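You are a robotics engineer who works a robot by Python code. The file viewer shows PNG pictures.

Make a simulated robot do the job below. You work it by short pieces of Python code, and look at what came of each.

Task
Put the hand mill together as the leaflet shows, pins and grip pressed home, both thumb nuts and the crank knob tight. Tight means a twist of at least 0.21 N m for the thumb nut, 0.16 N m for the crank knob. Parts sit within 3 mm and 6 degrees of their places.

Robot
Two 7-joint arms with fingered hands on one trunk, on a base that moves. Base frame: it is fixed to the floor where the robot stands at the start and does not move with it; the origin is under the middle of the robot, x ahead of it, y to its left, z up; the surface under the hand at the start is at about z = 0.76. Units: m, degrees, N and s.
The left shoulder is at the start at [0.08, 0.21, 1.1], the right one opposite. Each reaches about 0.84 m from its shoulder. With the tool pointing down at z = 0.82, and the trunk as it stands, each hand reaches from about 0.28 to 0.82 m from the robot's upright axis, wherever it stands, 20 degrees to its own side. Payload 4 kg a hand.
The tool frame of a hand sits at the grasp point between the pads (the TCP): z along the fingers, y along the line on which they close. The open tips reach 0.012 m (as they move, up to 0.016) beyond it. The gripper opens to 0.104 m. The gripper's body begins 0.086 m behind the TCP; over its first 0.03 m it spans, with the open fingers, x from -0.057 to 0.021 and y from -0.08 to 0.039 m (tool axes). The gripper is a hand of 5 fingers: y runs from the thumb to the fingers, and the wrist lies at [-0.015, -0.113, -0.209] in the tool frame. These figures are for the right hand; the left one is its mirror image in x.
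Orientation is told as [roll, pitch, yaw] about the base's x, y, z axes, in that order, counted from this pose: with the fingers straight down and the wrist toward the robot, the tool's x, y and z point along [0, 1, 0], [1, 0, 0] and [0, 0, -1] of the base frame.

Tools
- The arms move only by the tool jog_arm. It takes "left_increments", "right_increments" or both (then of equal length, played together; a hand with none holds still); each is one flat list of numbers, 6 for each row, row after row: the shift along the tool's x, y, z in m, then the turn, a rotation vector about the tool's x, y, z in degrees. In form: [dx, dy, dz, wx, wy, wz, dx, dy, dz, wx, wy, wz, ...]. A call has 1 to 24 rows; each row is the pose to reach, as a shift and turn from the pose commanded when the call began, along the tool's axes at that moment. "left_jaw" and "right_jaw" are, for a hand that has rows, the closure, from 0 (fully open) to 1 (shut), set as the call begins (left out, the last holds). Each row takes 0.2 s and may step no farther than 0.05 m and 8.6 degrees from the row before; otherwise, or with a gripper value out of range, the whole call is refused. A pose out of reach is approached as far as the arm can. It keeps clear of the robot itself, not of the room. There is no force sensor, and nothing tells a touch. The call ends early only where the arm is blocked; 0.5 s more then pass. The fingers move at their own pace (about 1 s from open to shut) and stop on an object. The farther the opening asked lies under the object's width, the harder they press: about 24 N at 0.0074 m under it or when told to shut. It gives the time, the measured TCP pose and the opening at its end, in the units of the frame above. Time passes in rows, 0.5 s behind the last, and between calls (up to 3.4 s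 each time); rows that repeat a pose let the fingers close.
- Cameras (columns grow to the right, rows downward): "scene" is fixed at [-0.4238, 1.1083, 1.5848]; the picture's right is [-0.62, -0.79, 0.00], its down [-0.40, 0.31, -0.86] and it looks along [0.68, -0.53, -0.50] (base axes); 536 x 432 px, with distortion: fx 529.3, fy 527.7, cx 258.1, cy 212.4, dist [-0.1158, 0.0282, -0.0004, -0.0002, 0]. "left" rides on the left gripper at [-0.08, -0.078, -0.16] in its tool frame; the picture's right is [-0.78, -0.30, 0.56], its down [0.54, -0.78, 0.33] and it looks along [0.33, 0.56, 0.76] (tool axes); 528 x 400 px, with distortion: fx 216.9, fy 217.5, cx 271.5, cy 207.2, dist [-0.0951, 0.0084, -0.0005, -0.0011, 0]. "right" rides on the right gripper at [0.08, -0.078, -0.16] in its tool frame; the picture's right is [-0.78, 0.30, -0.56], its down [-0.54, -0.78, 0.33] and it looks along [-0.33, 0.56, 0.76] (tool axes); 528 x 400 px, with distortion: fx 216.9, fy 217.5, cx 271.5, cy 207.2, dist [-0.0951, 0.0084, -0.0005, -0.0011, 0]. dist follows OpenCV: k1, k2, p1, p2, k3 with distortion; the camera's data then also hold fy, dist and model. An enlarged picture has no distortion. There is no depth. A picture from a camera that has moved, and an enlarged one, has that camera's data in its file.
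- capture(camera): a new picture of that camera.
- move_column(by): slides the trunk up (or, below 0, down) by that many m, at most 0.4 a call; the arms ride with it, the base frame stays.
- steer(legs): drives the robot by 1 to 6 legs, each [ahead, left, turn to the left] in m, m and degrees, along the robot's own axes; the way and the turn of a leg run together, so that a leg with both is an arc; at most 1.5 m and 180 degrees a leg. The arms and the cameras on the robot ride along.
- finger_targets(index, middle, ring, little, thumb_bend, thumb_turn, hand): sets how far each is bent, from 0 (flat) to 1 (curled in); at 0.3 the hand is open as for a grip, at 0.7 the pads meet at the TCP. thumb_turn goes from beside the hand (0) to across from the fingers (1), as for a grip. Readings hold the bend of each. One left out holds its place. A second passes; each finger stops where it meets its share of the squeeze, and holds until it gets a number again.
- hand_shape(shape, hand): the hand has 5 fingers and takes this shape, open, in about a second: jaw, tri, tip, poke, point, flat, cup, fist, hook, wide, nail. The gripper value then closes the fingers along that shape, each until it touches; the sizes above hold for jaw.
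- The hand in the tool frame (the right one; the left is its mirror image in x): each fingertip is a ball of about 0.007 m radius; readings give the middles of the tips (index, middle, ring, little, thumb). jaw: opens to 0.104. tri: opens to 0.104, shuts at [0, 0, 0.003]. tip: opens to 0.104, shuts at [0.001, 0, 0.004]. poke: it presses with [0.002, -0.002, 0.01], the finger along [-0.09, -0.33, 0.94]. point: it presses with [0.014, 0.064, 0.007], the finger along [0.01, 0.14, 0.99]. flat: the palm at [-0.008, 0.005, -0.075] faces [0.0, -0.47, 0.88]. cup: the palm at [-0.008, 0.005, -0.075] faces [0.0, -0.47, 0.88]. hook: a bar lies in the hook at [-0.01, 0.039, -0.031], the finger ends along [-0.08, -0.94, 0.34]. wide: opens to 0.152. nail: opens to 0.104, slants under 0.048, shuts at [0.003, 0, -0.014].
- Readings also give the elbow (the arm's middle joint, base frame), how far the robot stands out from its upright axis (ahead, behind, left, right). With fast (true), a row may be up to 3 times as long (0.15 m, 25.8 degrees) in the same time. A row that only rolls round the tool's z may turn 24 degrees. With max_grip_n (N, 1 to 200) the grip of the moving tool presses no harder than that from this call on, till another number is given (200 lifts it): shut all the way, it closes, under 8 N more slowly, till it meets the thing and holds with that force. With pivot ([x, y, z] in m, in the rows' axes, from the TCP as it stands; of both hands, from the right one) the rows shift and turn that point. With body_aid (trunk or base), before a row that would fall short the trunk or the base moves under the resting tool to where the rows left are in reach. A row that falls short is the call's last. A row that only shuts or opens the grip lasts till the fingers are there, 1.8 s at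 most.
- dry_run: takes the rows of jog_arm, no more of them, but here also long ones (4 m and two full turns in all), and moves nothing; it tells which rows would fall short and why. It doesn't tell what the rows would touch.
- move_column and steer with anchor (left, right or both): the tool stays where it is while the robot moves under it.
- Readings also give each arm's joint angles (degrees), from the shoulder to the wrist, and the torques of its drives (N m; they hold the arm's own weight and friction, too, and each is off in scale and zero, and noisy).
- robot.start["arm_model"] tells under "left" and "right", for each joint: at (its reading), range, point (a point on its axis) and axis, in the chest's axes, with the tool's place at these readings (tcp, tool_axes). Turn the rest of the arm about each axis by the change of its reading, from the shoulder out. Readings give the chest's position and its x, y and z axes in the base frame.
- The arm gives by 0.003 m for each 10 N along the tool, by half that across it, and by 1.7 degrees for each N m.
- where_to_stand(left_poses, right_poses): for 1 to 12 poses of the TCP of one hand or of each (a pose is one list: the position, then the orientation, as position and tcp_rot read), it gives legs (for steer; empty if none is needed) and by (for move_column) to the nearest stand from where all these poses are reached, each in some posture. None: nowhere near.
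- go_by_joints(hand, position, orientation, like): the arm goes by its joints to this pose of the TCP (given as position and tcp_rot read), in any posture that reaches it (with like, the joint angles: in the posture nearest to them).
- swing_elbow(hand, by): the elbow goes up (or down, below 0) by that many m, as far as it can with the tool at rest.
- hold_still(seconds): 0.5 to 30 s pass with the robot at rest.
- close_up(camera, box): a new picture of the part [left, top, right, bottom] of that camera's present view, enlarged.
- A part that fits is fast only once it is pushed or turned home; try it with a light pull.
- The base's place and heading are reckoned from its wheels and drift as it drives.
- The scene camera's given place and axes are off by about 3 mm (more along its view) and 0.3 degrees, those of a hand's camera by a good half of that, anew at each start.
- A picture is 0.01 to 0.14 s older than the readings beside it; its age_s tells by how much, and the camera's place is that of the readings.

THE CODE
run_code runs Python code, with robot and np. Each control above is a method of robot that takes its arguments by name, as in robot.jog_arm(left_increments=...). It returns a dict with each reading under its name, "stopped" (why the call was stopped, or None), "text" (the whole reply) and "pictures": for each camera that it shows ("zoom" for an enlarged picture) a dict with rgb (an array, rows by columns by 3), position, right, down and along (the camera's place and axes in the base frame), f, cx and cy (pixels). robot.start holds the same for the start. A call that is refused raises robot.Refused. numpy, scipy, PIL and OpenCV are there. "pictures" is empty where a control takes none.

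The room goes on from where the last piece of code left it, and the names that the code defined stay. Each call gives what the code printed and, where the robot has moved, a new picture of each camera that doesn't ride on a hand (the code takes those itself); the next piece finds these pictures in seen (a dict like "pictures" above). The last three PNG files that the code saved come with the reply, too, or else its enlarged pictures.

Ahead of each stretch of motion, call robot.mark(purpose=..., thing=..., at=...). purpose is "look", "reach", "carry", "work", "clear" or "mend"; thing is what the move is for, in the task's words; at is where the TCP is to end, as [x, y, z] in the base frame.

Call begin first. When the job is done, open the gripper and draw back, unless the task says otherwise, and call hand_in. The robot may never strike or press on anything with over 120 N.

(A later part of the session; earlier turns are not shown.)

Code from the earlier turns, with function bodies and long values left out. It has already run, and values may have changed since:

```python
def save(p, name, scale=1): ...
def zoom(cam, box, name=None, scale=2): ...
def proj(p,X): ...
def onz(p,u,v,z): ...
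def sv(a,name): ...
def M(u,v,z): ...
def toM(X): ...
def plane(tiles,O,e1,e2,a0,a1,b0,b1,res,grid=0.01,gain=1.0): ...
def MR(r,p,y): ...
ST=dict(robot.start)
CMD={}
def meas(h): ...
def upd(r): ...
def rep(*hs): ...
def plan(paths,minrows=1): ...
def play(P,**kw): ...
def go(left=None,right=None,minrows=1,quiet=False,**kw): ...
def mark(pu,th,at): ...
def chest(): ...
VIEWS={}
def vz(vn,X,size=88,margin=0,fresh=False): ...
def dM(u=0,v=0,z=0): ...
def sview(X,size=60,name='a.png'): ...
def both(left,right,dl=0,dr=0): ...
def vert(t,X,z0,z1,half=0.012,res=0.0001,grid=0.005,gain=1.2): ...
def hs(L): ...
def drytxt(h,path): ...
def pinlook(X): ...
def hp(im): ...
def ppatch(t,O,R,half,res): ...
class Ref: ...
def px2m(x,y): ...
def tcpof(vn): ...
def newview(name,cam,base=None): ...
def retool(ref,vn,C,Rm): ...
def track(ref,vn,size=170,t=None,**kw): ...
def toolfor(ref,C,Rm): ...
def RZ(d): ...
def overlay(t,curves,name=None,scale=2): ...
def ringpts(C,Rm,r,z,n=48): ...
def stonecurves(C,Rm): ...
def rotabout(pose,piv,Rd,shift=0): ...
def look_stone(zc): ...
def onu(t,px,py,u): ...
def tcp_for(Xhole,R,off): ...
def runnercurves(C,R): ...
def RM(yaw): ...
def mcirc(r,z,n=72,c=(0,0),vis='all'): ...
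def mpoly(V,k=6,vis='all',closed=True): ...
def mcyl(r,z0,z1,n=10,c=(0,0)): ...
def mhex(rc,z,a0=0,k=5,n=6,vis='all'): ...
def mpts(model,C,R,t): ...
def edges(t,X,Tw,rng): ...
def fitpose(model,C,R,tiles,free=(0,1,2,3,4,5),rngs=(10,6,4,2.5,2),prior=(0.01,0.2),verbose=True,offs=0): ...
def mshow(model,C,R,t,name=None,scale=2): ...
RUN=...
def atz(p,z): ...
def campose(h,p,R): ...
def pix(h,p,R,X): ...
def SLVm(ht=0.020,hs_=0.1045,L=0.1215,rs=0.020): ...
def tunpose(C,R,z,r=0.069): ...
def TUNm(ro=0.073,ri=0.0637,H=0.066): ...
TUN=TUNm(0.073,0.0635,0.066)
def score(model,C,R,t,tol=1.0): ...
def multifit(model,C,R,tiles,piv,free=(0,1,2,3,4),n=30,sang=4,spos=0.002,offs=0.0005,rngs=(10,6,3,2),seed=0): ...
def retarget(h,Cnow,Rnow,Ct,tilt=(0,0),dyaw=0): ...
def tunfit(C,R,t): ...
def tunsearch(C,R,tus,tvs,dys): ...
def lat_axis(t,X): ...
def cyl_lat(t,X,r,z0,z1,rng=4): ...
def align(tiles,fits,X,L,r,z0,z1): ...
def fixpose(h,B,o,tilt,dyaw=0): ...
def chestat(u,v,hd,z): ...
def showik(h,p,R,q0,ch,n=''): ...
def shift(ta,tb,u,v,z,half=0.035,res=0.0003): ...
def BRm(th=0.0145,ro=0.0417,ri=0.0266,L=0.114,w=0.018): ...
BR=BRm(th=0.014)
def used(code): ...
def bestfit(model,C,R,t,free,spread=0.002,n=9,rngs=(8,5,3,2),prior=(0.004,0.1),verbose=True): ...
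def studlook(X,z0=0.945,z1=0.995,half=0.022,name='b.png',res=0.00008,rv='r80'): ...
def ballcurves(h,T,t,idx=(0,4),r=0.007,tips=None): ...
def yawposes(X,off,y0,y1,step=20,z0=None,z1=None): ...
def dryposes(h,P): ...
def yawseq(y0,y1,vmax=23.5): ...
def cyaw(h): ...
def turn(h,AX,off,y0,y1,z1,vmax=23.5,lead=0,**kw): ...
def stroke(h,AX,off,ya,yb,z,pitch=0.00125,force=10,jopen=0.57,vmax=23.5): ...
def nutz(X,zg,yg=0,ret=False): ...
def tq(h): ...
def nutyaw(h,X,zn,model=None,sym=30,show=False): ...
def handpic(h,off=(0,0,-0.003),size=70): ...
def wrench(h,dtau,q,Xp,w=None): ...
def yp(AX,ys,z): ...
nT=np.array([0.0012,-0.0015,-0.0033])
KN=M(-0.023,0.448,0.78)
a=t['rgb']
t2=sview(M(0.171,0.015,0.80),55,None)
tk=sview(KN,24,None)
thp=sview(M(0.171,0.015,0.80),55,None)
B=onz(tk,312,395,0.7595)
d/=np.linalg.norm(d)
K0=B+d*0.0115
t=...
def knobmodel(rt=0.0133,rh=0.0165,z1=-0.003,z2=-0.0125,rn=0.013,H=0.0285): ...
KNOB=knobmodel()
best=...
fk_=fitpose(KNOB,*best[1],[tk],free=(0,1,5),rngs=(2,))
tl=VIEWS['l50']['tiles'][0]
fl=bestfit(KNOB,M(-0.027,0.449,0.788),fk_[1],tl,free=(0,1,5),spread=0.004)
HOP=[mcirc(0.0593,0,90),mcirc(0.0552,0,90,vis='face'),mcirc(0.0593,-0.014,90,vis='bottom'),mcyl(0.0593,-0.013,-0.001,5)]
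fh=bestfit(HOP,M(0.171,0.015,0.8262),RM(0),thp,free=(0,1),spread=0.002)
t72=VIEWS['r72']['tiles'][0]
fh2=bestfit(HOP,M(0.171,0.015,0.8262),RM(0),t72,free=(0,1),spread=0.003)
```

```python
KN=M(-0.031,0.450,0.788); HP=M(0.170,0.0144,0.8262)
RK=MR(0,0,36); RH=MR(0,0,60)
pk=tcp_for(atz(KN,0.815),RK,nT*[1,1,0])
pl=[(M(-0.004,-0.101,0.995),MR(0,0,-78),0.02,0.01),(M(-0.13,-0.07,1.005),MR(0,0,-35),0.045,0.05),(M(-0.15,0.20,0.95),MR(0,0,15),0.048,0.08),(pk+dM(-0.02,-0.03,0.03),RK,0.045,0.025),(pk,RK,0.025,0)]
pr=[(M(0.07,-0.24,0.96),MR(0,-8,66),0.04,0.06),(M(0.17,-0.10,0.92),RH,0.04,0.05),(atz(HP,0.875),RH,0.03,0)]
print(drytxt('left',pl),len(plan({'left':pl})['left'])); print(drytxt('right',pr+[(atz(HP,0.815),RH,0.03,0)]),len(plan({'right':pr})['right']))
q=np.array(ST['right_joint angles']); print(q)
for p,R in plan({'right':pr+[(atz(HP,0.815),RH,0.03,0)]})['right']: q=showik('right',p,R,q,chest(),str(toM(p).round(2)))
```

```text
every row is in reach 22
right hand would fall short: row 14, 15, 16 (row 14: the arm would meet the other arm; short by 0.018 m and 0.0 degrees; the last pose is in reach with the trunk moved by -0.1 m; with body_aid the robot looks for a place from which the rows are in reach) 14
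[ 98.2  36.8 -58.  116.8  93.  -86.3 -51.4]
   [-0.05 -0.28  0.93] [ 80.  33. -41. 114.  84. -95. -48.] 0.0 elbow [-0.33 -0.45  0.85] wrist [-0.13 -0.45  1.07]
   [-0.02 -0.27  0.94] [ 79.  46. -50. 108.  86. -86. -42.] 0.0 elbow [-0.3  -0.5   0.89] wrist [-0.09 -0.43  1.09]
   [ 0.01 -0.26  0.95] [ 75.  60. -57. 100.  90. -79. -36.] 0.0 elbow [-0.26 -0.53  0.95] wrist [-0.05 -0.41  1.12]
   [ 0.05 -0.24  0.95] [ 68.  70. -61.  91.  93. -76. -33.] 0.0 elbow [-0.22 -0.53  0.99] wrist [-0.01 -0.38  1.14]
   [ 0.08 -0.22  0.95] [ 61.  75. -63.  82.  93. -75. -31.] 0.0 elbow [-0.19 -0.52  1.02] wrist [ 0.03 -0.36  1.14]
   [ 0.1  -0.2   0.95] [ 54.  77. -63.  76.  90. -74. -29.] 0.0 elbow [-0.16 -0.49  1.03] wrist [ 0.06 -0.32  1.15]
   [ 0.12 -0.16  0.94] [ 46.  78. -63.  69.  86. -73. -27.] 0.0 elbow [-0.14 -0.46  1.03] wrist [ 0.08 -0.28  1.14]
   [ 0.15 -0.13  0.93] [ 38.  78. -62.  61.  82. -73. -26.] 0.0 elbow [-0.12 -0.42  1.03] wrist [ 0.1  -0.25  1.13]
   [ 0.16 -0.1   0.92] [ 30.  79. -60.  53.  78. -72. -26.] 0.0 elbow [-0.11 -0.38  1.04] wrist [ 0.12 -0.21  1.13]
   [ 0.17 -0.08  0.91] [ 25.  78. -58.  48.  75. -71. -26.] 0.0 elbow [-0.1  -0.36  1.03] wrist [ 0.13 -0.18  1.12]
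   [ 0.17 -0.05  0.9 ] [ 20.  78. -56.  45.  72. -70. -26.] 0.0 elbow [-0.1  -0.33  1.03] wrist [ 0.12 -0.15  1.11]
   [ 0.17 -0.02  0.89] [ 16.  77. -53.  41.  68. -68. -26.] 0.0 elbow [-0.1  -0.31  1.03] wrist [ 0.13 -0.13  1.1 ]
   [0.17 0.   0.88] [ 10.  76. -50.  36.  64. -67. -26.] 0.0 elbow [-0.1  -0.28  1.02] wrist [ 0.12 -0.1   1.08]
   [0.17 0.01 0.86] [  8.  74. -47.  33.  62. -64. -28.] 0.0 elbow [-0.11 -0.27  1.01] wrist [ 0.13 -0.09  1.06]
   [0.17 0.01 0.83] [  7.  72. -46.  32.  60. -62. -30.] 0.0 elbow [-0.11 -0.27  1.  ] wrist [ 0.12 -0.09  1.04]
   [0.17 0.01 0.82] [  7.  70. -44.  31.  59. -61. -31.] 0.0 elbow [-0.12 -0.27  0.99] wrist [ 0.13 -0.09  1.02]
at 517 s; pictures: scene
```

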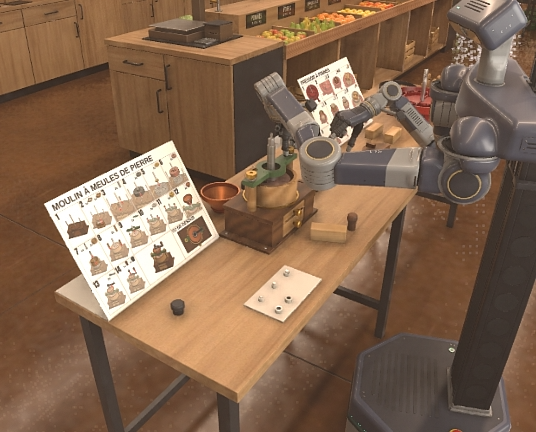

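```python
mark('reach','copper hopper (right hand); crank knob (left hand)',atz(HP,0.875))
r=play(both(pl,pr,0,8),left_jaw=0.54); rep()
print(toM(np.array(ST['right_elbow'])) if 'right_elbow' in ST else [k for k in ST])
```

```text
left M [-0.028   0.45    0.8162] rpyM [ 0.1  0.2 35.6] errM mm [1.1 0.1 1.2] deg [-0.   0.2 -0.4] w 0.0472 tri [0.52, 0.52, 0.95, 0.97, 0.51, 1.0]
    q [48.0, 79.4, -88.9, 57.7, 60.6, -53.0, 34.1] tau [0.8, 16.23, 4.09, 1.46, -0.23, 0.29, -0.25]
right M [0.1674 0.0144 0.8786] rpyM [ 0.2  0.1 60. ] errM mm [-2.6 -0.   3.6] deg [ 0.   0.2 -0.1] w 0.0969 tip [0.32, 0.93, 0.95, 0.96, 0.33, 0.97]
    q [12.0, 78.8, -59.9, 37.1, 73.2, -63.7, -23.5] tau [-1.59, 13.77, 5.68, 4.62, 0.62, 0.49, -0.19]
t 522.6 stopped None chest [0.1467, -0.0334, 1.1044]
[-0.0995 -0.2916  1.0369]
at 523 s; pictures: scene
```

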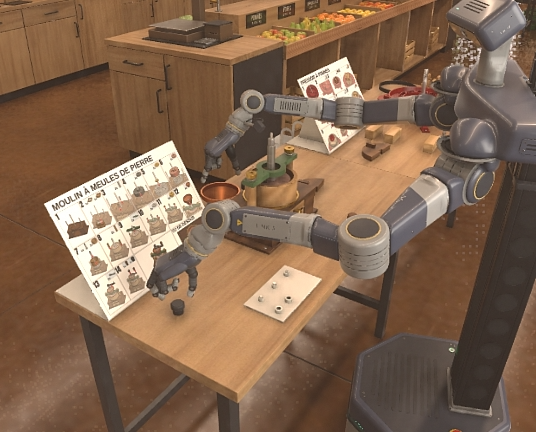

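```python
r=robot.hand_shape(shape='wide',hand='right'); upd(r); rep('right'); print(ST['right_fingertips'])
newview('r97','right'); save(VIEWS['r97']['base'],'a.png',2)
T=tcpof('r97'); t=vz('r97',HP,200,fresh=True)
f=bestfit(HOP,HP,RM(0),t,free=(0,1),spread=0.003); print('tool',T[1].T@(f[0]-T[0])); i1=mshow(HOP,*f,t,None,1)
newview('l97','left'); T=tcpof('l97'); t=vz('l97',atz(KN,0.78),70,fresh=True)
f=bestfit(KNOB,KN,fk_[1],t,free=(0,1,5)); print('tool',T[1].T@(f[0]-T[0])); sv(hs([i1,mshow(KNOB,*f,t,None,1)]),'b.png')
sview(M(0.1,-0.03,0.95),150,'c.png');
```

```text
right M [0.1674 0.0145 0.8785] rpyM [ 0.2  0.1 60. ] errM mm [-2.6  0.1  3.5] deg [ 0.   0.2 -0.1] w 0.1494 wide [0.15, 0.2, 0.2, 0.11, 0.0, 1.0]
    q [12.0, 78.8, -59.9, 37.1, 73.2, -63.7, -23.6] tau [-1.12, 14.15, 5.61, 4.4, 0.65, 0.66, -0.06]
t 523.5 stopped None chest [0.1468, -0.0333, 1.1044]
[[0.0061, 0.0824, -0.0133], [-0.0112, 0.0761, -0.0104], [-0.0311, 0.0741, -0.0109], [-0.0465, 0.0714, -0.0303], [-0.0001, -0.0832, -0.013]]
fit C [0.1698 0.0145 0.8262] tilt(u,v)deg [0. 0.] yaw 0.0 inl [0.48]
tool [-0.0038  0.      0.0499]
fit C [-0.0296  0.4487  0.788 ] tilt(u,v)deg [0. 0.] yaw -4.9 inl [0.35]
tool [ 0.0018 -0.0019  0.0271]
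at 524 s; pictures: scene, a.png, b.png, c.png
```

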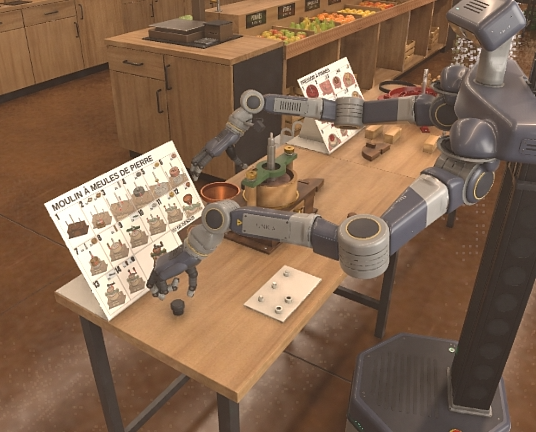

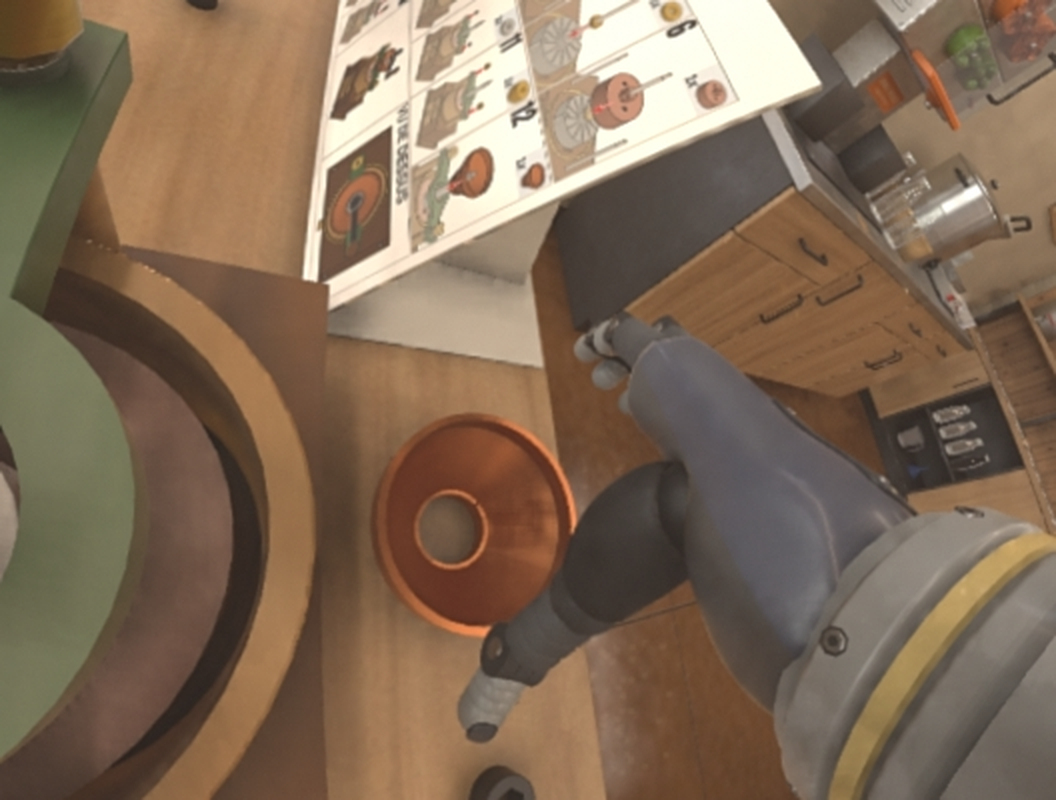

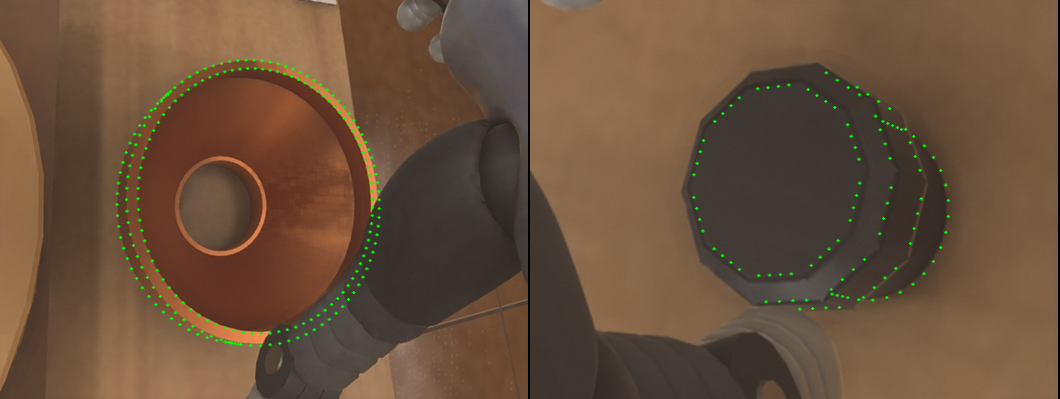

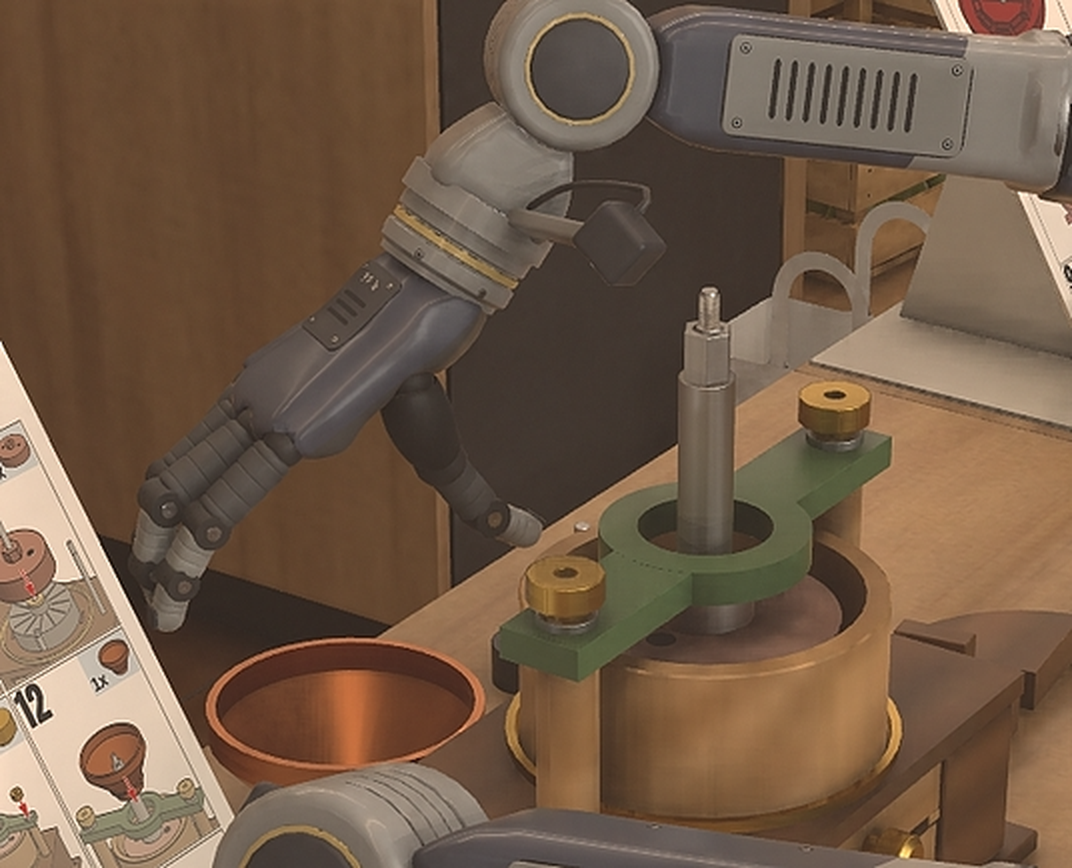

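```python
RH=MR(0,0,66)
prg=M(0.170,0.0144,0.8155)+RH@np.array([0.0008,0,0]); plg=atz(CMD['left'][0],0.782)+RK@np.array([0.0004,-0.0003,0])
print(drytxt('right',[(prg,RH,0.02,0)]))
mark('reach','copper hopper (right hand); crank knob (left hand)',prg)
r=go(left=[(plg,RK,0.012,0)],right=[(prg,RH,0.015,0)],right_jaw=0.08); print(ST['right_fingertips'],toM(np.array(ST['right_elbow'])))
newview('r98','right'); T=tcpof('r98'); t=vz('r98',HP,260,fresh=True)
f=bestfit(HOP,HP,RM(0),t,free=(0,1),spread=0.003); print('tool',T[1].T@(f[0]-T[0])); i1=mshow(HOP,*f,t,None,1)
newview('l98','left'); T=tcpof('l98'); t=vz('l98',atz(KN,0.78),80,fresh=True)
f=bestfit(KNOB,M(-0.0296,0.4487,0.788),fk_[1],t,free=(0,1,5)); print('tool',T[1].T@(f[0]-T[0])); sv(hs([i1,mshow(KNOB,*f,t,None,1)]),'b.png')
sview(M(0.1,-0.03,0.92),150,'c.png'); sview(atz(KN,0.78),30,'a.png');
```

```text
every row is in reach
left M [-0.0293  0.4506  0.7819] rpyM [ 0.1  0.2 35.6] errM mm [ 0.2  0.6 -0.1] deg [-0.   0.2 -0.4] w 0.0472 tri [0.52, 0.52, 0.95, 0.97, 0.51, 1.0]
    q [47.4, 76.0, -90.8, 55.4, 58.6, -49.1, 34.5] tau [1.28, 15.65, 4.18, 1.76, -0.23, 0.39, -0.21]
right M [0.1676 0.0144 0.8158] rpyM [-0.  -0.1 65.9] errM mm [-1.7 -0.3  0.3] deg [ 0.1 -0.  -0.1] w 0.1394 wide [0.19, 0.2, 0.18, 0.08, 0.0, 1.0]
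    q [9.6, 73.6, -57.5, 30.1, 75.4, -59.7, -37.2] tau [-1.08, 13.68, 4.66, 4.94, 0.7, 0.55, -0.09]
t 525.0 stopped None chest [0.1463, -0.0329, 1.1069]
[[0.0064, 0.0758, -0.0097], [-0.0109, 0.0775, -0.0086], [-0.0272, 0.0769, -0.0122], [-0.0441, 0.0735, -0.0322], [-0.0004, -0.0774, -0.0089]] [-0.1068 -0.2778  1.0124]
fit C [0.1696 0.0126 0.8262] tilt(u,v)deg [0. 0.] yaw 0.0 inl [0.46]
tool [-0.0044 -0.     -0.0113]
fit C [-0.0302  0.4495  0.788 ] tilt(u,v)deg [0. 0.] yaw -4.9 inl [0.38]
tool [ 0.0006 -0.0009 -0.0058]
at 525 s; pictures: scene, b.png, c.png, a.png
```

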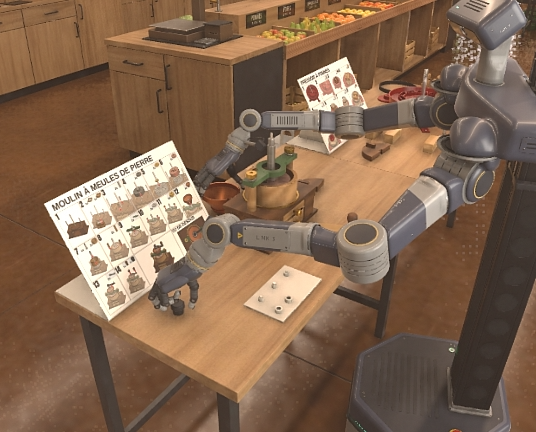

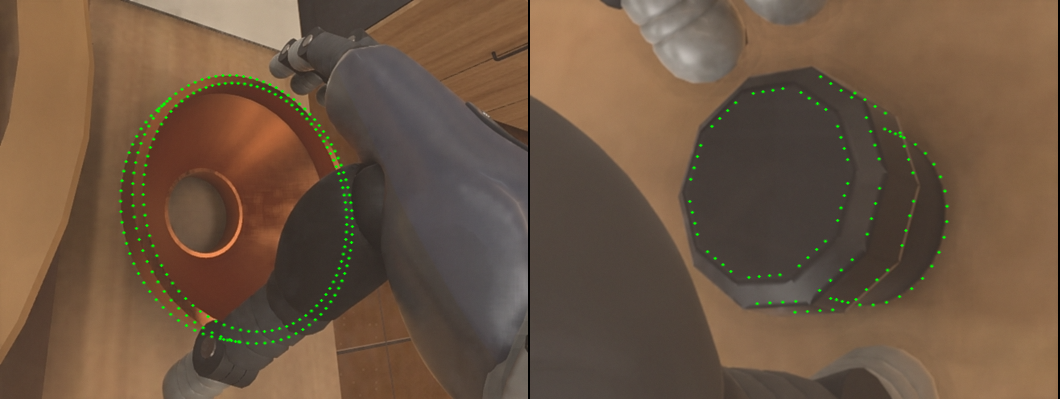

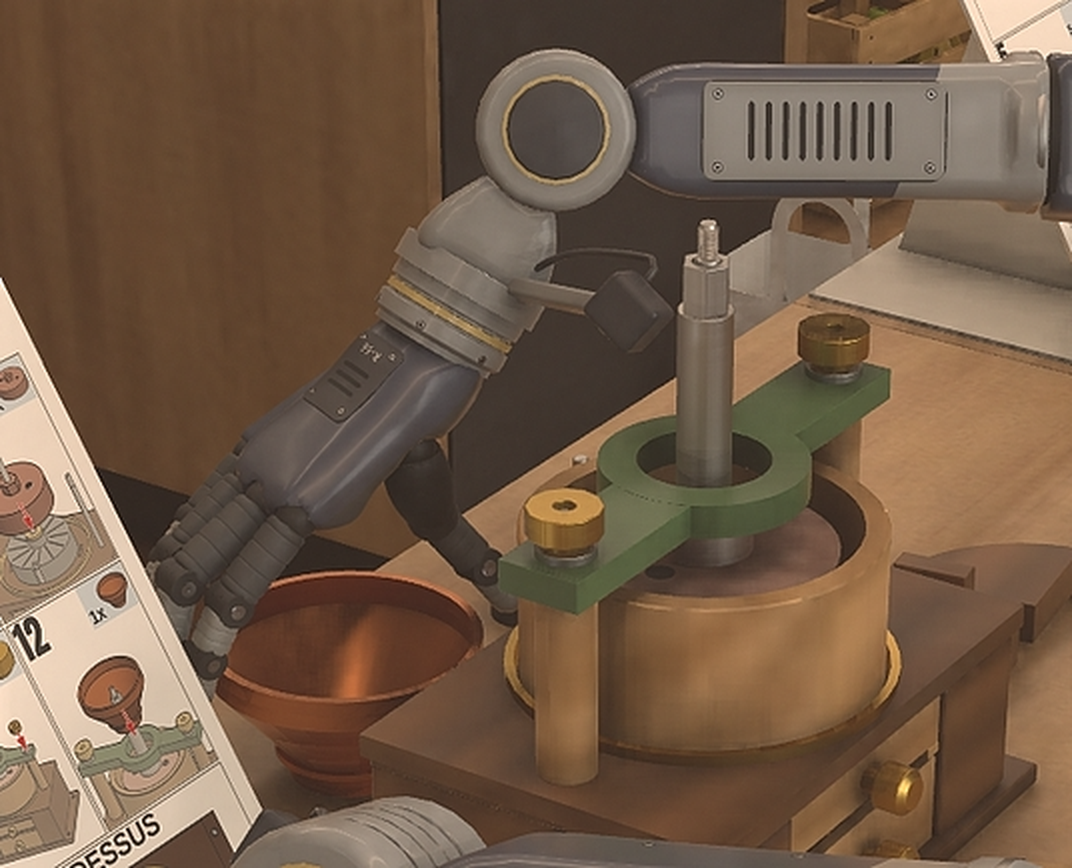

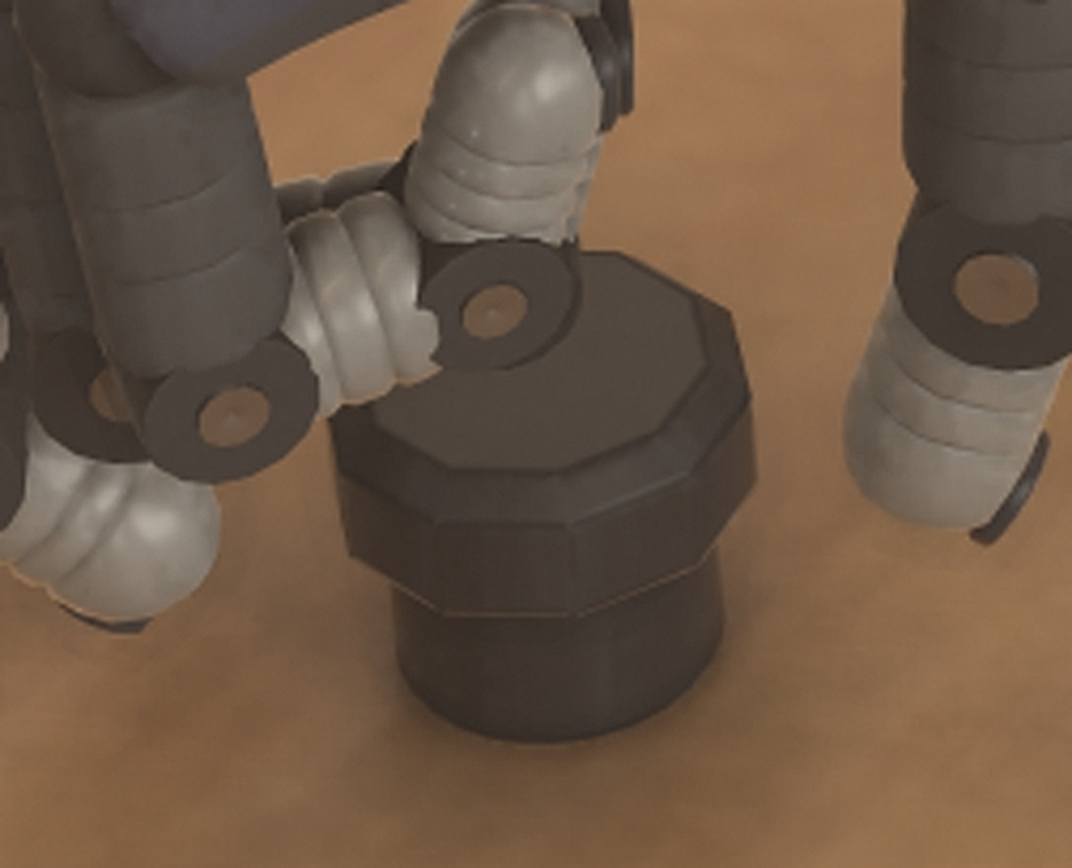

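```python
r=robot.jog_arm(left_increments=[0.0]*6,right_increments=[0.0]*6,left_jaw=1.0,right_jaw=0.38,max_grip_n=10); upd(r); rep(); print(ST['left_fingertips']); print(ST['right_fingertips'])
newview('r99','right'); T=tcpof('r99'); t=vz('r99',HP,260,fresh=True)
f=fitpose(HOP,M(0.1696,0.0126,0.8262),RM(0),[t],free=(0,1,2,3,4)); print('tool',T[1].T@(f[0]-T[0])); i1=mshow(HOP,*f,t,None,1)
newview('l99','left'); T=tcpof('l99'); t=vz('l99',atz(KN,0.78),80,fresh=True)
f=bestfit(KNOB,M(-0.0302,0.4495,0.788),fk_[1],t,free=(0,1,5)); print('tool',T[1].T@(f[0]-T[0])); sv(hs([i1,mshow(KNOB,*f,t,None,1)]),'b.png')
sview(M(0.17,0.015,0.82),60,'c.png'); sview(atz(KN,0.78),30,'a.png');
```

```text
left M [-0.0295  0.4507  0.7822] rpyM [ 0.1  0.2 35.6] errM mm [0.1 0.7 0.2] deg [-0.   0.2 -0.4] w 0.0256 tri [0.6, 0.6, 0.98, 0.99, 0.59, 1.0]
    q [47.4, 76.0, -90.8, 55.4, 58.6, -49.0, 34.5] tau [1.13, 15.88, 4.03, 1.68, -0.15, 0.33, -0.3]
right M [0.1666 0.0163 0.8184] rpyM [ 0.1 -0.3 65.9] errM mm [-2.7  1.6  2.9] deg [ 0.3 -0.  -0.1] w 0.1131 wide [0.26, 0.29, 0.32, 0.33, 0.09, 0.97]
    q [9.6, 73.6, -57.4, 30.2, 75.5, -59.6, -37.2] tau [-0.92, 11.85, 3.67, 4.23, 0.32, -0.03, -0.21]
t 526.7 stopped None chest [0.1459, -0.0331, 1.1069]
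[[-0.0091, 0.0192, 0.004], [0.0096, 0.0201, 0.0037], [0.0247, -0.0064, -0.0592], [0.0356, -0.0086, -0.0671], [0.0004, -0.0221, 0.0024]]
[[0.0058, 0.0631, 0.0013], [-0.0121, 0.061, 0.0017], [-0.0278, 0.0567, -0.0001], [-0.0438, 0.0547, -0.018], [0.0006, -0.0656, -0.0017]]
fit C [0.1687 0.0122 0.8264] tilt(u,v)deg [-0.44  0.95] yaw 0.0 inl [0.64]
tool [-0.0038 -0.0029 -0.008 ]
fit C [-0.0299  0.4497  0.788 ] tilt(u,v)deg [0. 0.] yaw -6.8 inl [0.3]
tool [ 0.0004 -0.0005 -0.0056]
at 527 s; pictures: scene, b.png, c.png, a.png
```

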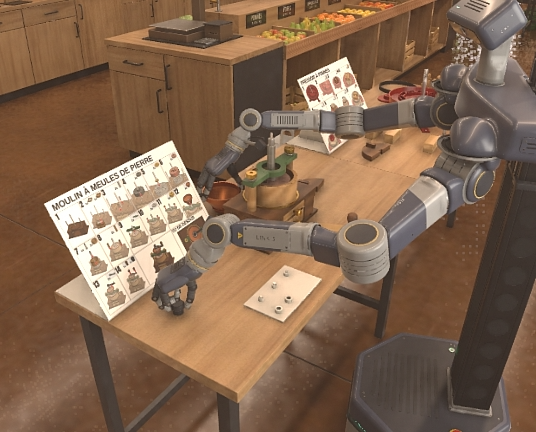

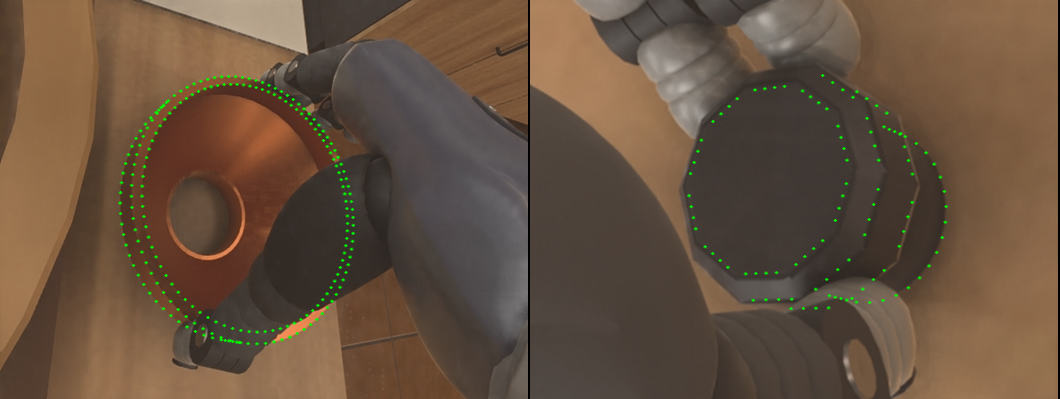

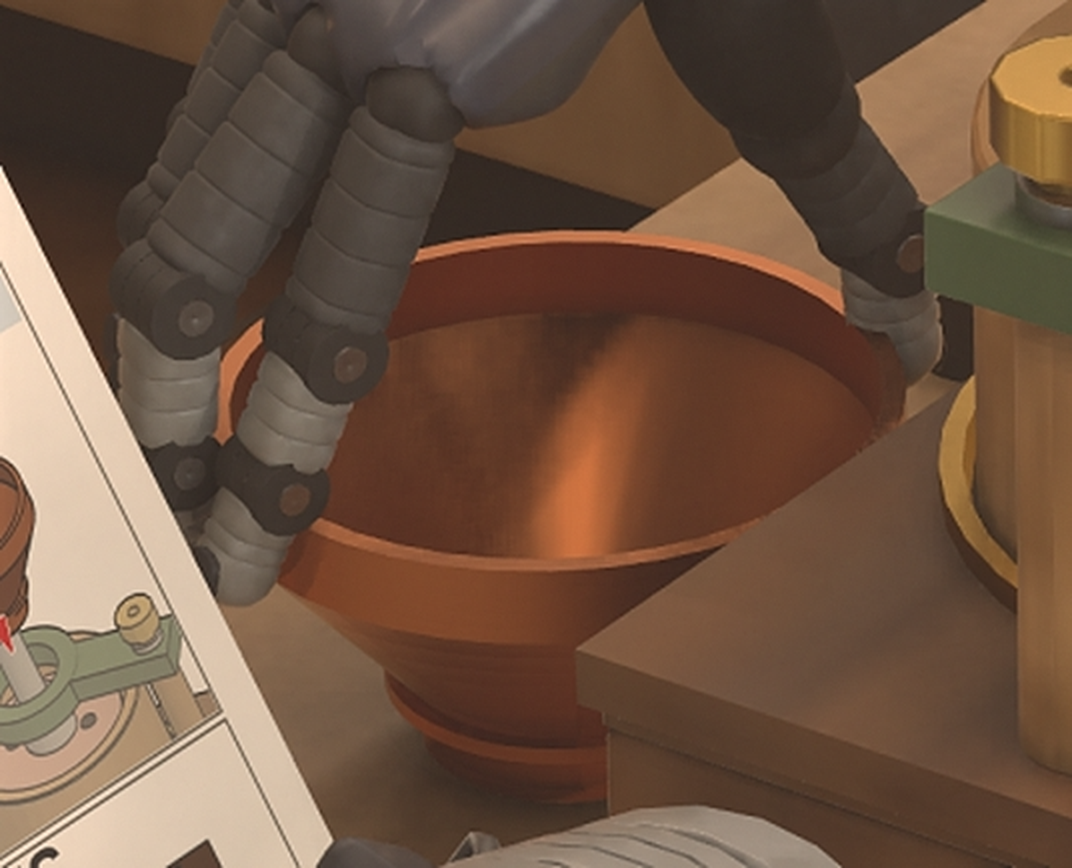

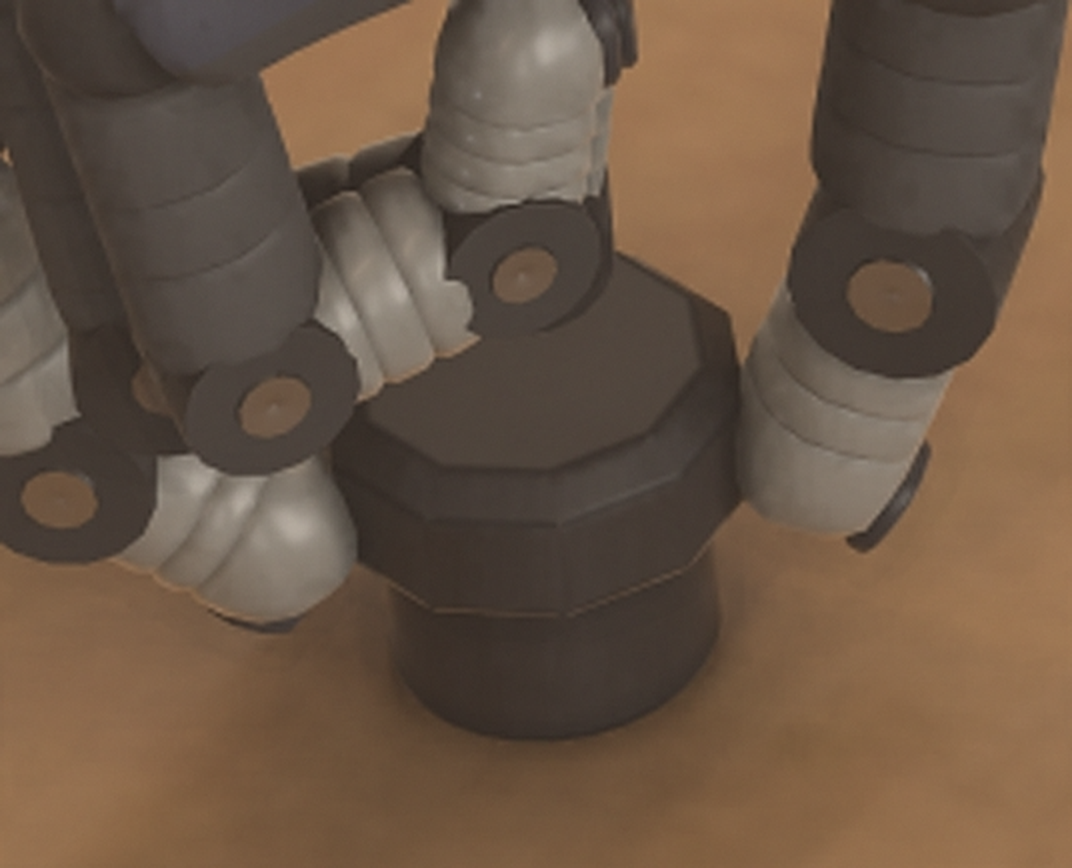

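```python
hT=np.array([-0.0038,-0.002,-0.008])
for y in (15,30,45,60):
    Rs=MR(0,0,y)
    pr=[(atz(CMD['right'][0],0.92),RH,0.03,0.03),(M(0.12,0.01,1.10),MR(0,0,(66+y)/2),0.04,0.04),(tcp_for(M(0,0,1.132),Rs,hT),Rs,0.03,0.01),(tcp_for(M(0,0,1.0),Rs,hT),Rs,0.03,0)]
    print(y,drytxt('right',pr))
cp,cR=chest()
for dz in (0,0.1,0.15):
    ch=(cp+[0,0,dz],cR); print('trunk',dz)
    q=np.array(ST['right_joint angles']); Rs=MR(0,0,40)
    for p,R in [(M(0.17,0.014,0.92),RH),(M(0.14,0.01,1.02),MR(0,0,58)),(M(0.11,0.01,1.10),MR(0,0,50)),(M(0.05,0,1.124),Rs),(M(0,0,1.124),Rs),(M(0,0,1.05),Rs),(M(0,0,0.99),Rs)]: q=showik('right',p,R,q,ch,str(toM(p)))
    q0=np.array([13.7,91.3,-72,80,70,-80,40.])
    q0=showik('left',M(0,0,1.06),MR(0,0,0),q0,ch,'L0')
    for ys in ((30,60,80,95),(-30,-60,-90,-110)):
        q=q0
        for y in ys: q=showik('left',M(0,0,1.06),MR(0,0,y),q,ch,'L%d'%y)
```

```text
15 every row is in reach
30 every row is in reach
45 every row is in reach
60 every row is in reach
trunk 0
   [0.17  0.014 0.92 ] [  8.  82. -46.  30.  67. -71. -34.] 0.0 elbow [-0.1  -0.27  1.05] wrist [ 0.14 -0.1   1.13]
   [0.14 0.01 1.02] [ 13.  90. -53.  44.  70. -79. -13.] 0.0 elbow [-0.09 -0.29  1.09] wrist [ 0.09 -0.1   1.23]
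   [0.11 0.01 1.1 ] [ 12.  98. -52.  48.  68. -87.   1.] 0.0 elbow [-0.09 -0.29  1.14] wrist [ 0.05 -0.08  1.31]
   [0.05  0.    1.124] [ 18. 102. -57.  66.  71. -92.  24.] 0.0 elbow [-0.09 -0.32  1.16] wrist [-0.03 -0.08  1.33]
   [0.    0.    1.124] [ 21. 104. -58.  76.  75. -94.  33.] 0.0 elbow [-0.1  -0.34  1.17] wrist [-0.07 -0.09  1.33]
   [0.   0.   1.05] [ 25.  97. -65.  85.  71. -86.  38.] 0.0 elbow [-0.09 -0.36  1.13] wrist [-0.08 -0.09  1.26]
   [0.   0.   0.99] [ 27.  90. -71.  90.  66. -81.  40.] 0.0 elbow [-0.1  -0.37  1.1 ] wrist [-0.08 -0.09  1.2 ]
   L0 [  8.  99. -66.  76.  65. -90.  45.] 0.0 elbow [-0.27  0.24  1.15] wrist [-0.12  0.01  1.27]
   L30 [  -0.  105.  -77.   70.   63. -100.   75.] 0.0 elbow [-0.26  0.2   1.18] wrist [-0.11 -0.04  1.26]
   L60 [ -12.  111.  -91.   54.   70. -110.   98.] 0.0 elbow [-0.25  0.14  1.21] wrist [-0.07 -0.09  1.27]
   L80 [ -22.  113. -105.   38.   81. -115.  109.] 0.0 elbow [-0.25  0.09  1.23] wrist [-0.04 -0.11  1.27]
   L95 [ -33.  115. -142.   21.  112. -115.  113.] 0.0 elbow [-0.27  0.04  1.25] wrist [-0.   -0.11  1.27]
   L-30 [ 11.  94. -60.  71.  77. -83.   9.] 0.0 elbow [-0.27  0.25  1.12] wrist [-0.09  0.07  1.27]
   L-60 [  8.  94. -58.  57.  94. -87. -29.] 0.0 elbow [-0.27  0.24  1.12] wrist [-0.04  0.1   1.27]
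   L-90 [  -2.   99.  -59.   32.  105. -101.  -66.] 0.0 elbow [-0.25  0.19  1.14] wrist [0.01 0.11 1.27]
   L-110 [ -17.  105.  -46.    2.   85. -115.  -96.] 1.4 elbow [-0.23  0.11  1.17] wrist [0.05 0.1  1.27]
trunk 0.1
   [0.17  0.014 0.92 ] [  6.  72. -42.  27.  62. -63. -41.] 0.0 elbow [-0.11 -0.26  1.1 ] wrist [ 0.14 -0.1   1.13]
   [0.14 0.01 1.02] [ 16.  79. -58.  49.  68. -70. -13.] 0.0 elbow [-0.1  -0.31  1.14] wrist [ 0.09 -0.1   1.23]
   [0.11 0.01 1.1 ] [ 18.  87. -60.  59.  68. -77.   5.] 0.0 elbow [-0.09 -0.32  1.18] wrist [ 0.05 -0.09  1.31]
   [0.05  0.    1.124] [ 23.  92. -66.  77.  68. -82.  29.] 0.0 elbow [-0.09 -0.35  1.21] wrist [-0.03 -0.08  1.33]
   [0.    0.    1.124] [ 26.  94. -68.  88.  69. -84.  39.] 0.0 elbow [-0.09 -0.36  1.22] wrist [-0.08 -0.09  1.33]
   [0.   0.   1.05] [ 28.  86. -75.  92.  62. -77.  41.] 0.0 elbow [-0.1  -0.38  1.18] wrist [-0.08 -0.09  1.26]
   [0.   0.   0.99] [ 29.  78. -80.  93.  54. -73.  42.] 0.0 elbow [-0.11 -0.38  1.14] wrist [-0.08 -0.09  1.2 ]
   L0 [ 11.  88. -75.  83.  58. -81.  50.] 0.0 elbow [-0.28  0.25  1.19] wrist [-0.11  0.01  1.27]
   L30 [  2.  96. -85.  77.  58. -93.  83.] 0.0 elbow [-0.25  0.21  1.24] wrist [-0.11 -0.05  1.27]
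   L60 [  -9.  102.  -97.   62.   69. -103.  108.] 0.0 elbow [-0.24  0.16  1.27] wrist [-0.07 -0.09  1.26]
   L80 [ -18.  104. -104.   47.   78. -109.  119.] 0.0 elbow [-0.24  0.11  1.28] wrist [-0.03 -0.11  1.28]
   L95 [ -24.  102. -108.   34.   82. -114.  126.] 0.0 elbow [-0.23  0.08  1.28] wrist [-0.01 -0.11  1.27]
   L-30 [ 15.  83. -68.  78.  71. -73.  11.] 0.0 elbow [-0.29  0.27  1.16] wrist [-0.09  0.07  1.27]
   L-60 [ 12.  83. -64.  64.  90. -78. -30.] 0.0 elbow [-0.28  0.26  1.16] wrist [-0.04  0.11  1.27]
   L-90 [  3.  87. -64.  42. 104. -92. -68.] 0.0 elbow [-0.26  0.22  1.18] wrist [0.02 0.12 1.27]
   L-110 [  -8.   92.  -65.   21.  105. -105.  -93.] 0.0 elbow [-0.23  0.16  1.21] wrist [0.05 0.1  1.27]
trunk 0.15
   [0.17  0.014 0.92 ] [  3.  69. -33.  21.  57. -59. -47.] 0.0 elbow [-0.12 -0.24  1.13] wrist [ 0.14 -0.1   1.13]
   [0.14 0.01 1.02] [ 16.  73. -58.  49.  65. -65. -15.] 0.0 elbow [-0.11 -0.31  1.16] wrist [ 0.09 -0.1   1.23]
   [0.11 0.01 1.1 ] [ 19.  82. -63.  62.  65. -72.   6.] 0.0 elbow [-0.09 -0.33  1.21] wrist [ 0.05 -0.08  1.31]
   [0.05  0.    1.124] [ 25.  87. -70.  80.  64. -77.  31.] 0.0 elbow [-0.09 -0.36  1.23] wrist [-0.03 -0.08  1.33]
   [0.    0.    1.124] [ 27.  89. -73.  91.  64. -79.  41.] 0.0 elbow [-0.1  -0.37  1.25] wrist [-0.08 -0.08  1.33]
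   [0.   0.   1.05] [ 29.  79. -79.  93.  55. -73.  42.] 0.0 elbow [-0.1  -0.38  1.2 ] wrist [-0.08 -0.09  1.26]
   [0.   0.   0.99] [ 29.  69. -81.  92.  46. -70.  41.] 0.0 elbow [-0.12 -0.38  1.15] wrist [-0.08 -0.08  1.2 ]
   L0 [ 12.  82. -78.  84.  52. -77.  52.] 0.0 elbow [-0.28  0.26  1.21] wrist [-0.11  0.02  1.27]
   L30 [  3.  91. -88.  78.  53. -89.  86.] 0.0 elbow [-0.26  0.22  1.26] wrist [-0.1  -0.04  1.27]
   L60 [  -9.   97.  -99.   63.   66. -100.  111.] 0.0 elbow [-0.24  0.16  1.3 ] wrist [-0.07 -0.09  1.27]
   L80 [ -17.   98. -105.   49.   75. -105.  123.] 0.0 elbow [-0.23  0.12  1.3 ] wrist [-0.03 -0.11  1.27]
   L95 [ -23.   97. -107.   36.   80. -111.  129.] 0.0 elbow [-0.23  0.09  1.3 ] wrist [-0.01 -0.11  1.27]
   L-30 [ 16.  77. -71.  79.  67. -69.  10.] 0.0 elbow [-0.3   0.27  1.18] wrist [-0.09  0.07  1.27]
   L-60 [ 13.  77. -66.  66.  87. -74. -32.] 0.0 elbow [-0.29  0.26  1.18] wrist [-0.05  0.11  1.27]
   L-90 [  4.  82. -66.  44. 102. -88. -70.] 0.0 elbow [-0.26  0.22  1.21] wrist [0.01 0.12 1.27]
   L-110 [  -7.   86.  -66.   23.  104. -101.  -95.] 0.0 elbow [-0.24  0.17  1.23] wrist [0.05 0.1  1.26]
at 527 s; pictures: scene
```

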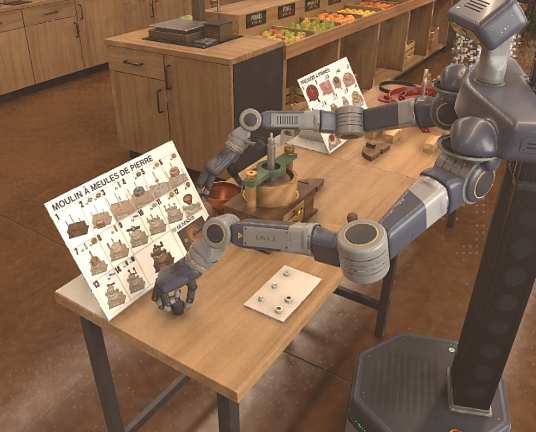

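```python
mark('carry','copper hopper (right hand); crank knob (left hand)',atz(CMD['right'][0],0.87))
r=go(left=[(CMD['left'][0]+dM(0,0,0.012),RK,0.008,0.002),(CMD['left'][0]+dM(-0.005,-0.005,0.055),RK,0.018,0)],right=[(CMD['right'][0]+dM(0,0,0.012),RH,0.008,0.002),(CMD['right'][0]+dM(0,0,0.055),RH,0.018,0)])
print(ST['left_fingertips']); print(ST['right_fingertips'])
HOP2=HOP+[mcirc(0.0215,-0.0667,40,vis='near')]
newview('r100','right'); T=tcpof('r100'); C=T[0]+T[1]@hT; t=vz('r100',C,260,fresh=True)
f=fitpose(HOP,C,RM(0),[t],free=(0,1,2,3,4)); print('tool',T[1].T@(f[0]-T[0])); i1=mshow(HOP,*f,t,None,1)
ts=sview(C+dM(0,0,-0.02),65,None); f2=fitpose(HOP,*f,[ts],free=(0,1,2,3,4)); print('tool',T[1].T@(f2[0]-T[0])); sv(hs([i1,mshow(HOP,*f2,ts,None,1)]),'a.png')
newview('l100','left'); T=tcpof('l100'); C=T[0]+T[1]@np.array([0.0004,-0.0005,-0.0056]); t=vz('l100',C+dM(0,0,-0.008),80,fresh=True)
f=fitpose(KNOB,C,RM(-6.8),[t],free=(0,1,2,3,4,5),prior=(0.003,0.1)); print('tool',T[1].T@(f[0]-T[0]))
ts=sview(C+dM(0,0,-0.01),28,None); f2=fitpose(KNOB,C+dM(-0.0015,0.0005,0),RM(-6.8),[ts],free=(0,1,2,3,4,5),prior=(0.003,0.1)); sv(hs([mshow(KNOB,*f,t,None,1),mshow(KNOB,*f2,ts,None,1)]),'b.png')
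```

```text
left M [-0.034   0.4454  0.8386] rpyM [ 0.1  0.2 35.6] errM mm [0.6 0.3 1.6] deg [-0.   0.2 -0.4] w 0.025 tri [0.6, 0.61, 1.0, 1.0, 0.58, 1.0]
    q [49.6, 81.3, -88.4, 61.1, 61.2, -55.3, 35.2] tau [0.83, 15.71, 4.32, 0.89, -0.12, 0.36, -0.3]
right M [0.1651 0.0147 0.872 ] rpyM [-0.1 -0.  65.7] errM mm [-4.2 -0.   1.5] deg [-0.  -0.1 -0.2] w 0.0947 wide [0.34, 0.34, 0.34, 0.35, 0.33, 0.98]
    q [11.1, 78.6, -58.9, 33.6, 76.8, -64.5, -32.8] tau [-1.88, 14.11, 5.51, 4.23, 0.78, 0.46, -0.16]
t 528.2 stopped None chest [0.1463, -0.0331, 1.1074]
[[-0.0091, 0.0192, 0.004], [0.0088, 0.0198, 0.0043], [0.0248, -0.0044, -0.0659], [0.0375, -0.0056, -0.0708], [0.0004, -0.0221, 0.0024]]
[[0.0064, 0.0545, 0.0033], [-0.0112, 0.0539, 0.004], [-0.0269, 0.0538, -0.0005], [-0.0415, 0.0517, -0.0171], [0.0005, -0.056, 0.0027]]
fit C [0.1672 0.0132 0.8816] tilt(u,v)deg [-2.75 -4.02] yaw -0.1 inl [0.24]
tool [-0.0032 -0.0027 -0.01  ]
fit C [0.1759 0.0011 0.8751] tilt(u,v)deg [-3.21 -4.45] yaw -0.1 inl [0.25]
tool [-0.0161 -0.0102 -0.0036]
fit C [-0.0346  0.4397  0.8501] tilt(u,v)deg [ 0.22 -2.55] yaw -6.5 inl [0.46]
tool [-0.0033 -0.0043 -0.0136]
fit C [-0.0333  0.4419  0.8404] tilt(u,v)deg [-0.73  1.01] yaw -8.8 inl [0.61]
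at 528 s; pictures: scene, a.png, b.png
```

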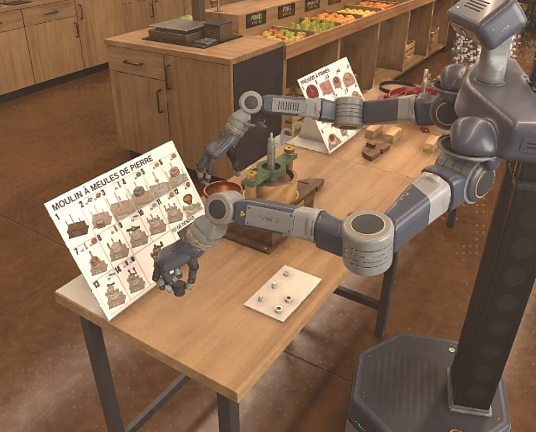

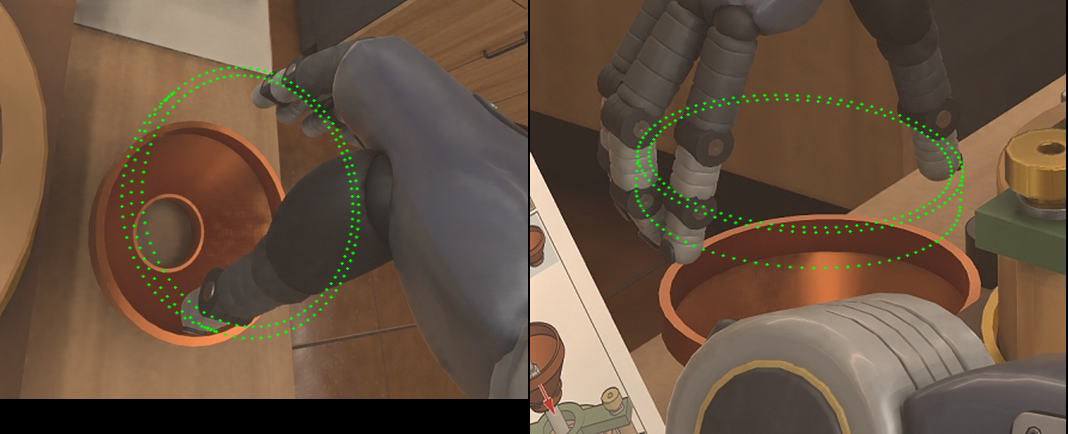

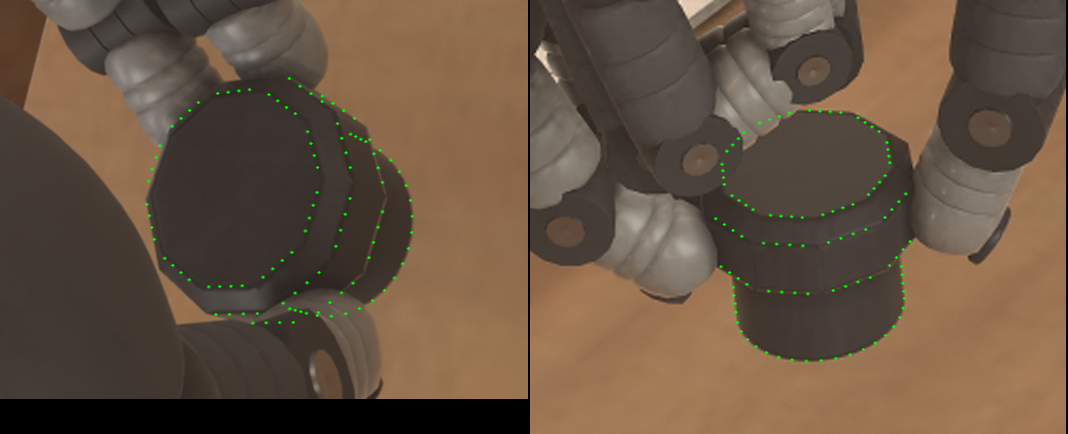

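```python
T=tcpof('r100'); t=vz('r100',HP,220,fresh=True)
f=bestfit(HOP,HP,RM(0),t,free=(0,1),spread=0.004); print('tool',T[1].T@(f[0]-T[0])); i1=mshow(HOP,*f,t,None,1)
ts=sview(HP+dM(0,0,0.03),65,None); f2=bestfit(HOP,HP,RM(0),ts,free=(0,1),spread=0.004); sv(hs([i1,mshow(HOP,*f2,ts,None,1)]),'a.png')
print([ (round(np.linalg.norm(m['P'][0,:2]),4),m['P'][0,2].round(4)) for m in RUN if 'P' in m])
print([ (round(np.linalg.norm(m['P'][0,:2]),4),m['P'][0,2].round(4)) for m in TUN if 'P' in m])
# finger profile from the grasp picture
V=VIEWS['r99']; T9=tcpof('r99')
a=plane([V['fix']]+V['tiles'],T9[0]+T9[1]@np.array([0.006,0,0]),T9[1][:,1],-T9[1][:,2],0.02,0.09,-0.02,0.06,0.0002,0.01,1.6)
b=plane([V['fix']]+V['tiles'],T9[0],T9[1][:,1],-T9[1][:,2],-0.09,-0.02,-0.02,0.06,0.0002,0.01,1.6)
sv(hs([b,a]),'b.png')
sview(meas('right')[0]+dM(0,0,0.02),60,'c.png');
```

```text
fit C [0.1715 0.0085 0.8262] tilt(u,v)deg [0. 0.] yaw 0.0 inl [0.27]
tool [-0.009  -0.0053  0.0454]
fit C [0.1701 0.0066 0.8262] tilt(u,v)deg [0. 0.] yaw 0.0 inl [0.29]
[(np.float64(0.0548), np.float64(0.0)), (np.float64(0.0548), np.float64(-0.03)), (np.float64(0.0057), np.float64(0.0135)), (np.float64(0.0136), np.float64(0.0135)), (np.float64(0.0349), np.float64(0.0)), (np.float64(0.0231), np.float64(0.0))]
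[(np.float64(0.073), np.float64(0.0)), (np.float64(0.0635), np.float64(0.0)), (np.float64(0.073), np.float64(-0.066))]
at 528 s; pictures: a.png, b.png, c.png
```

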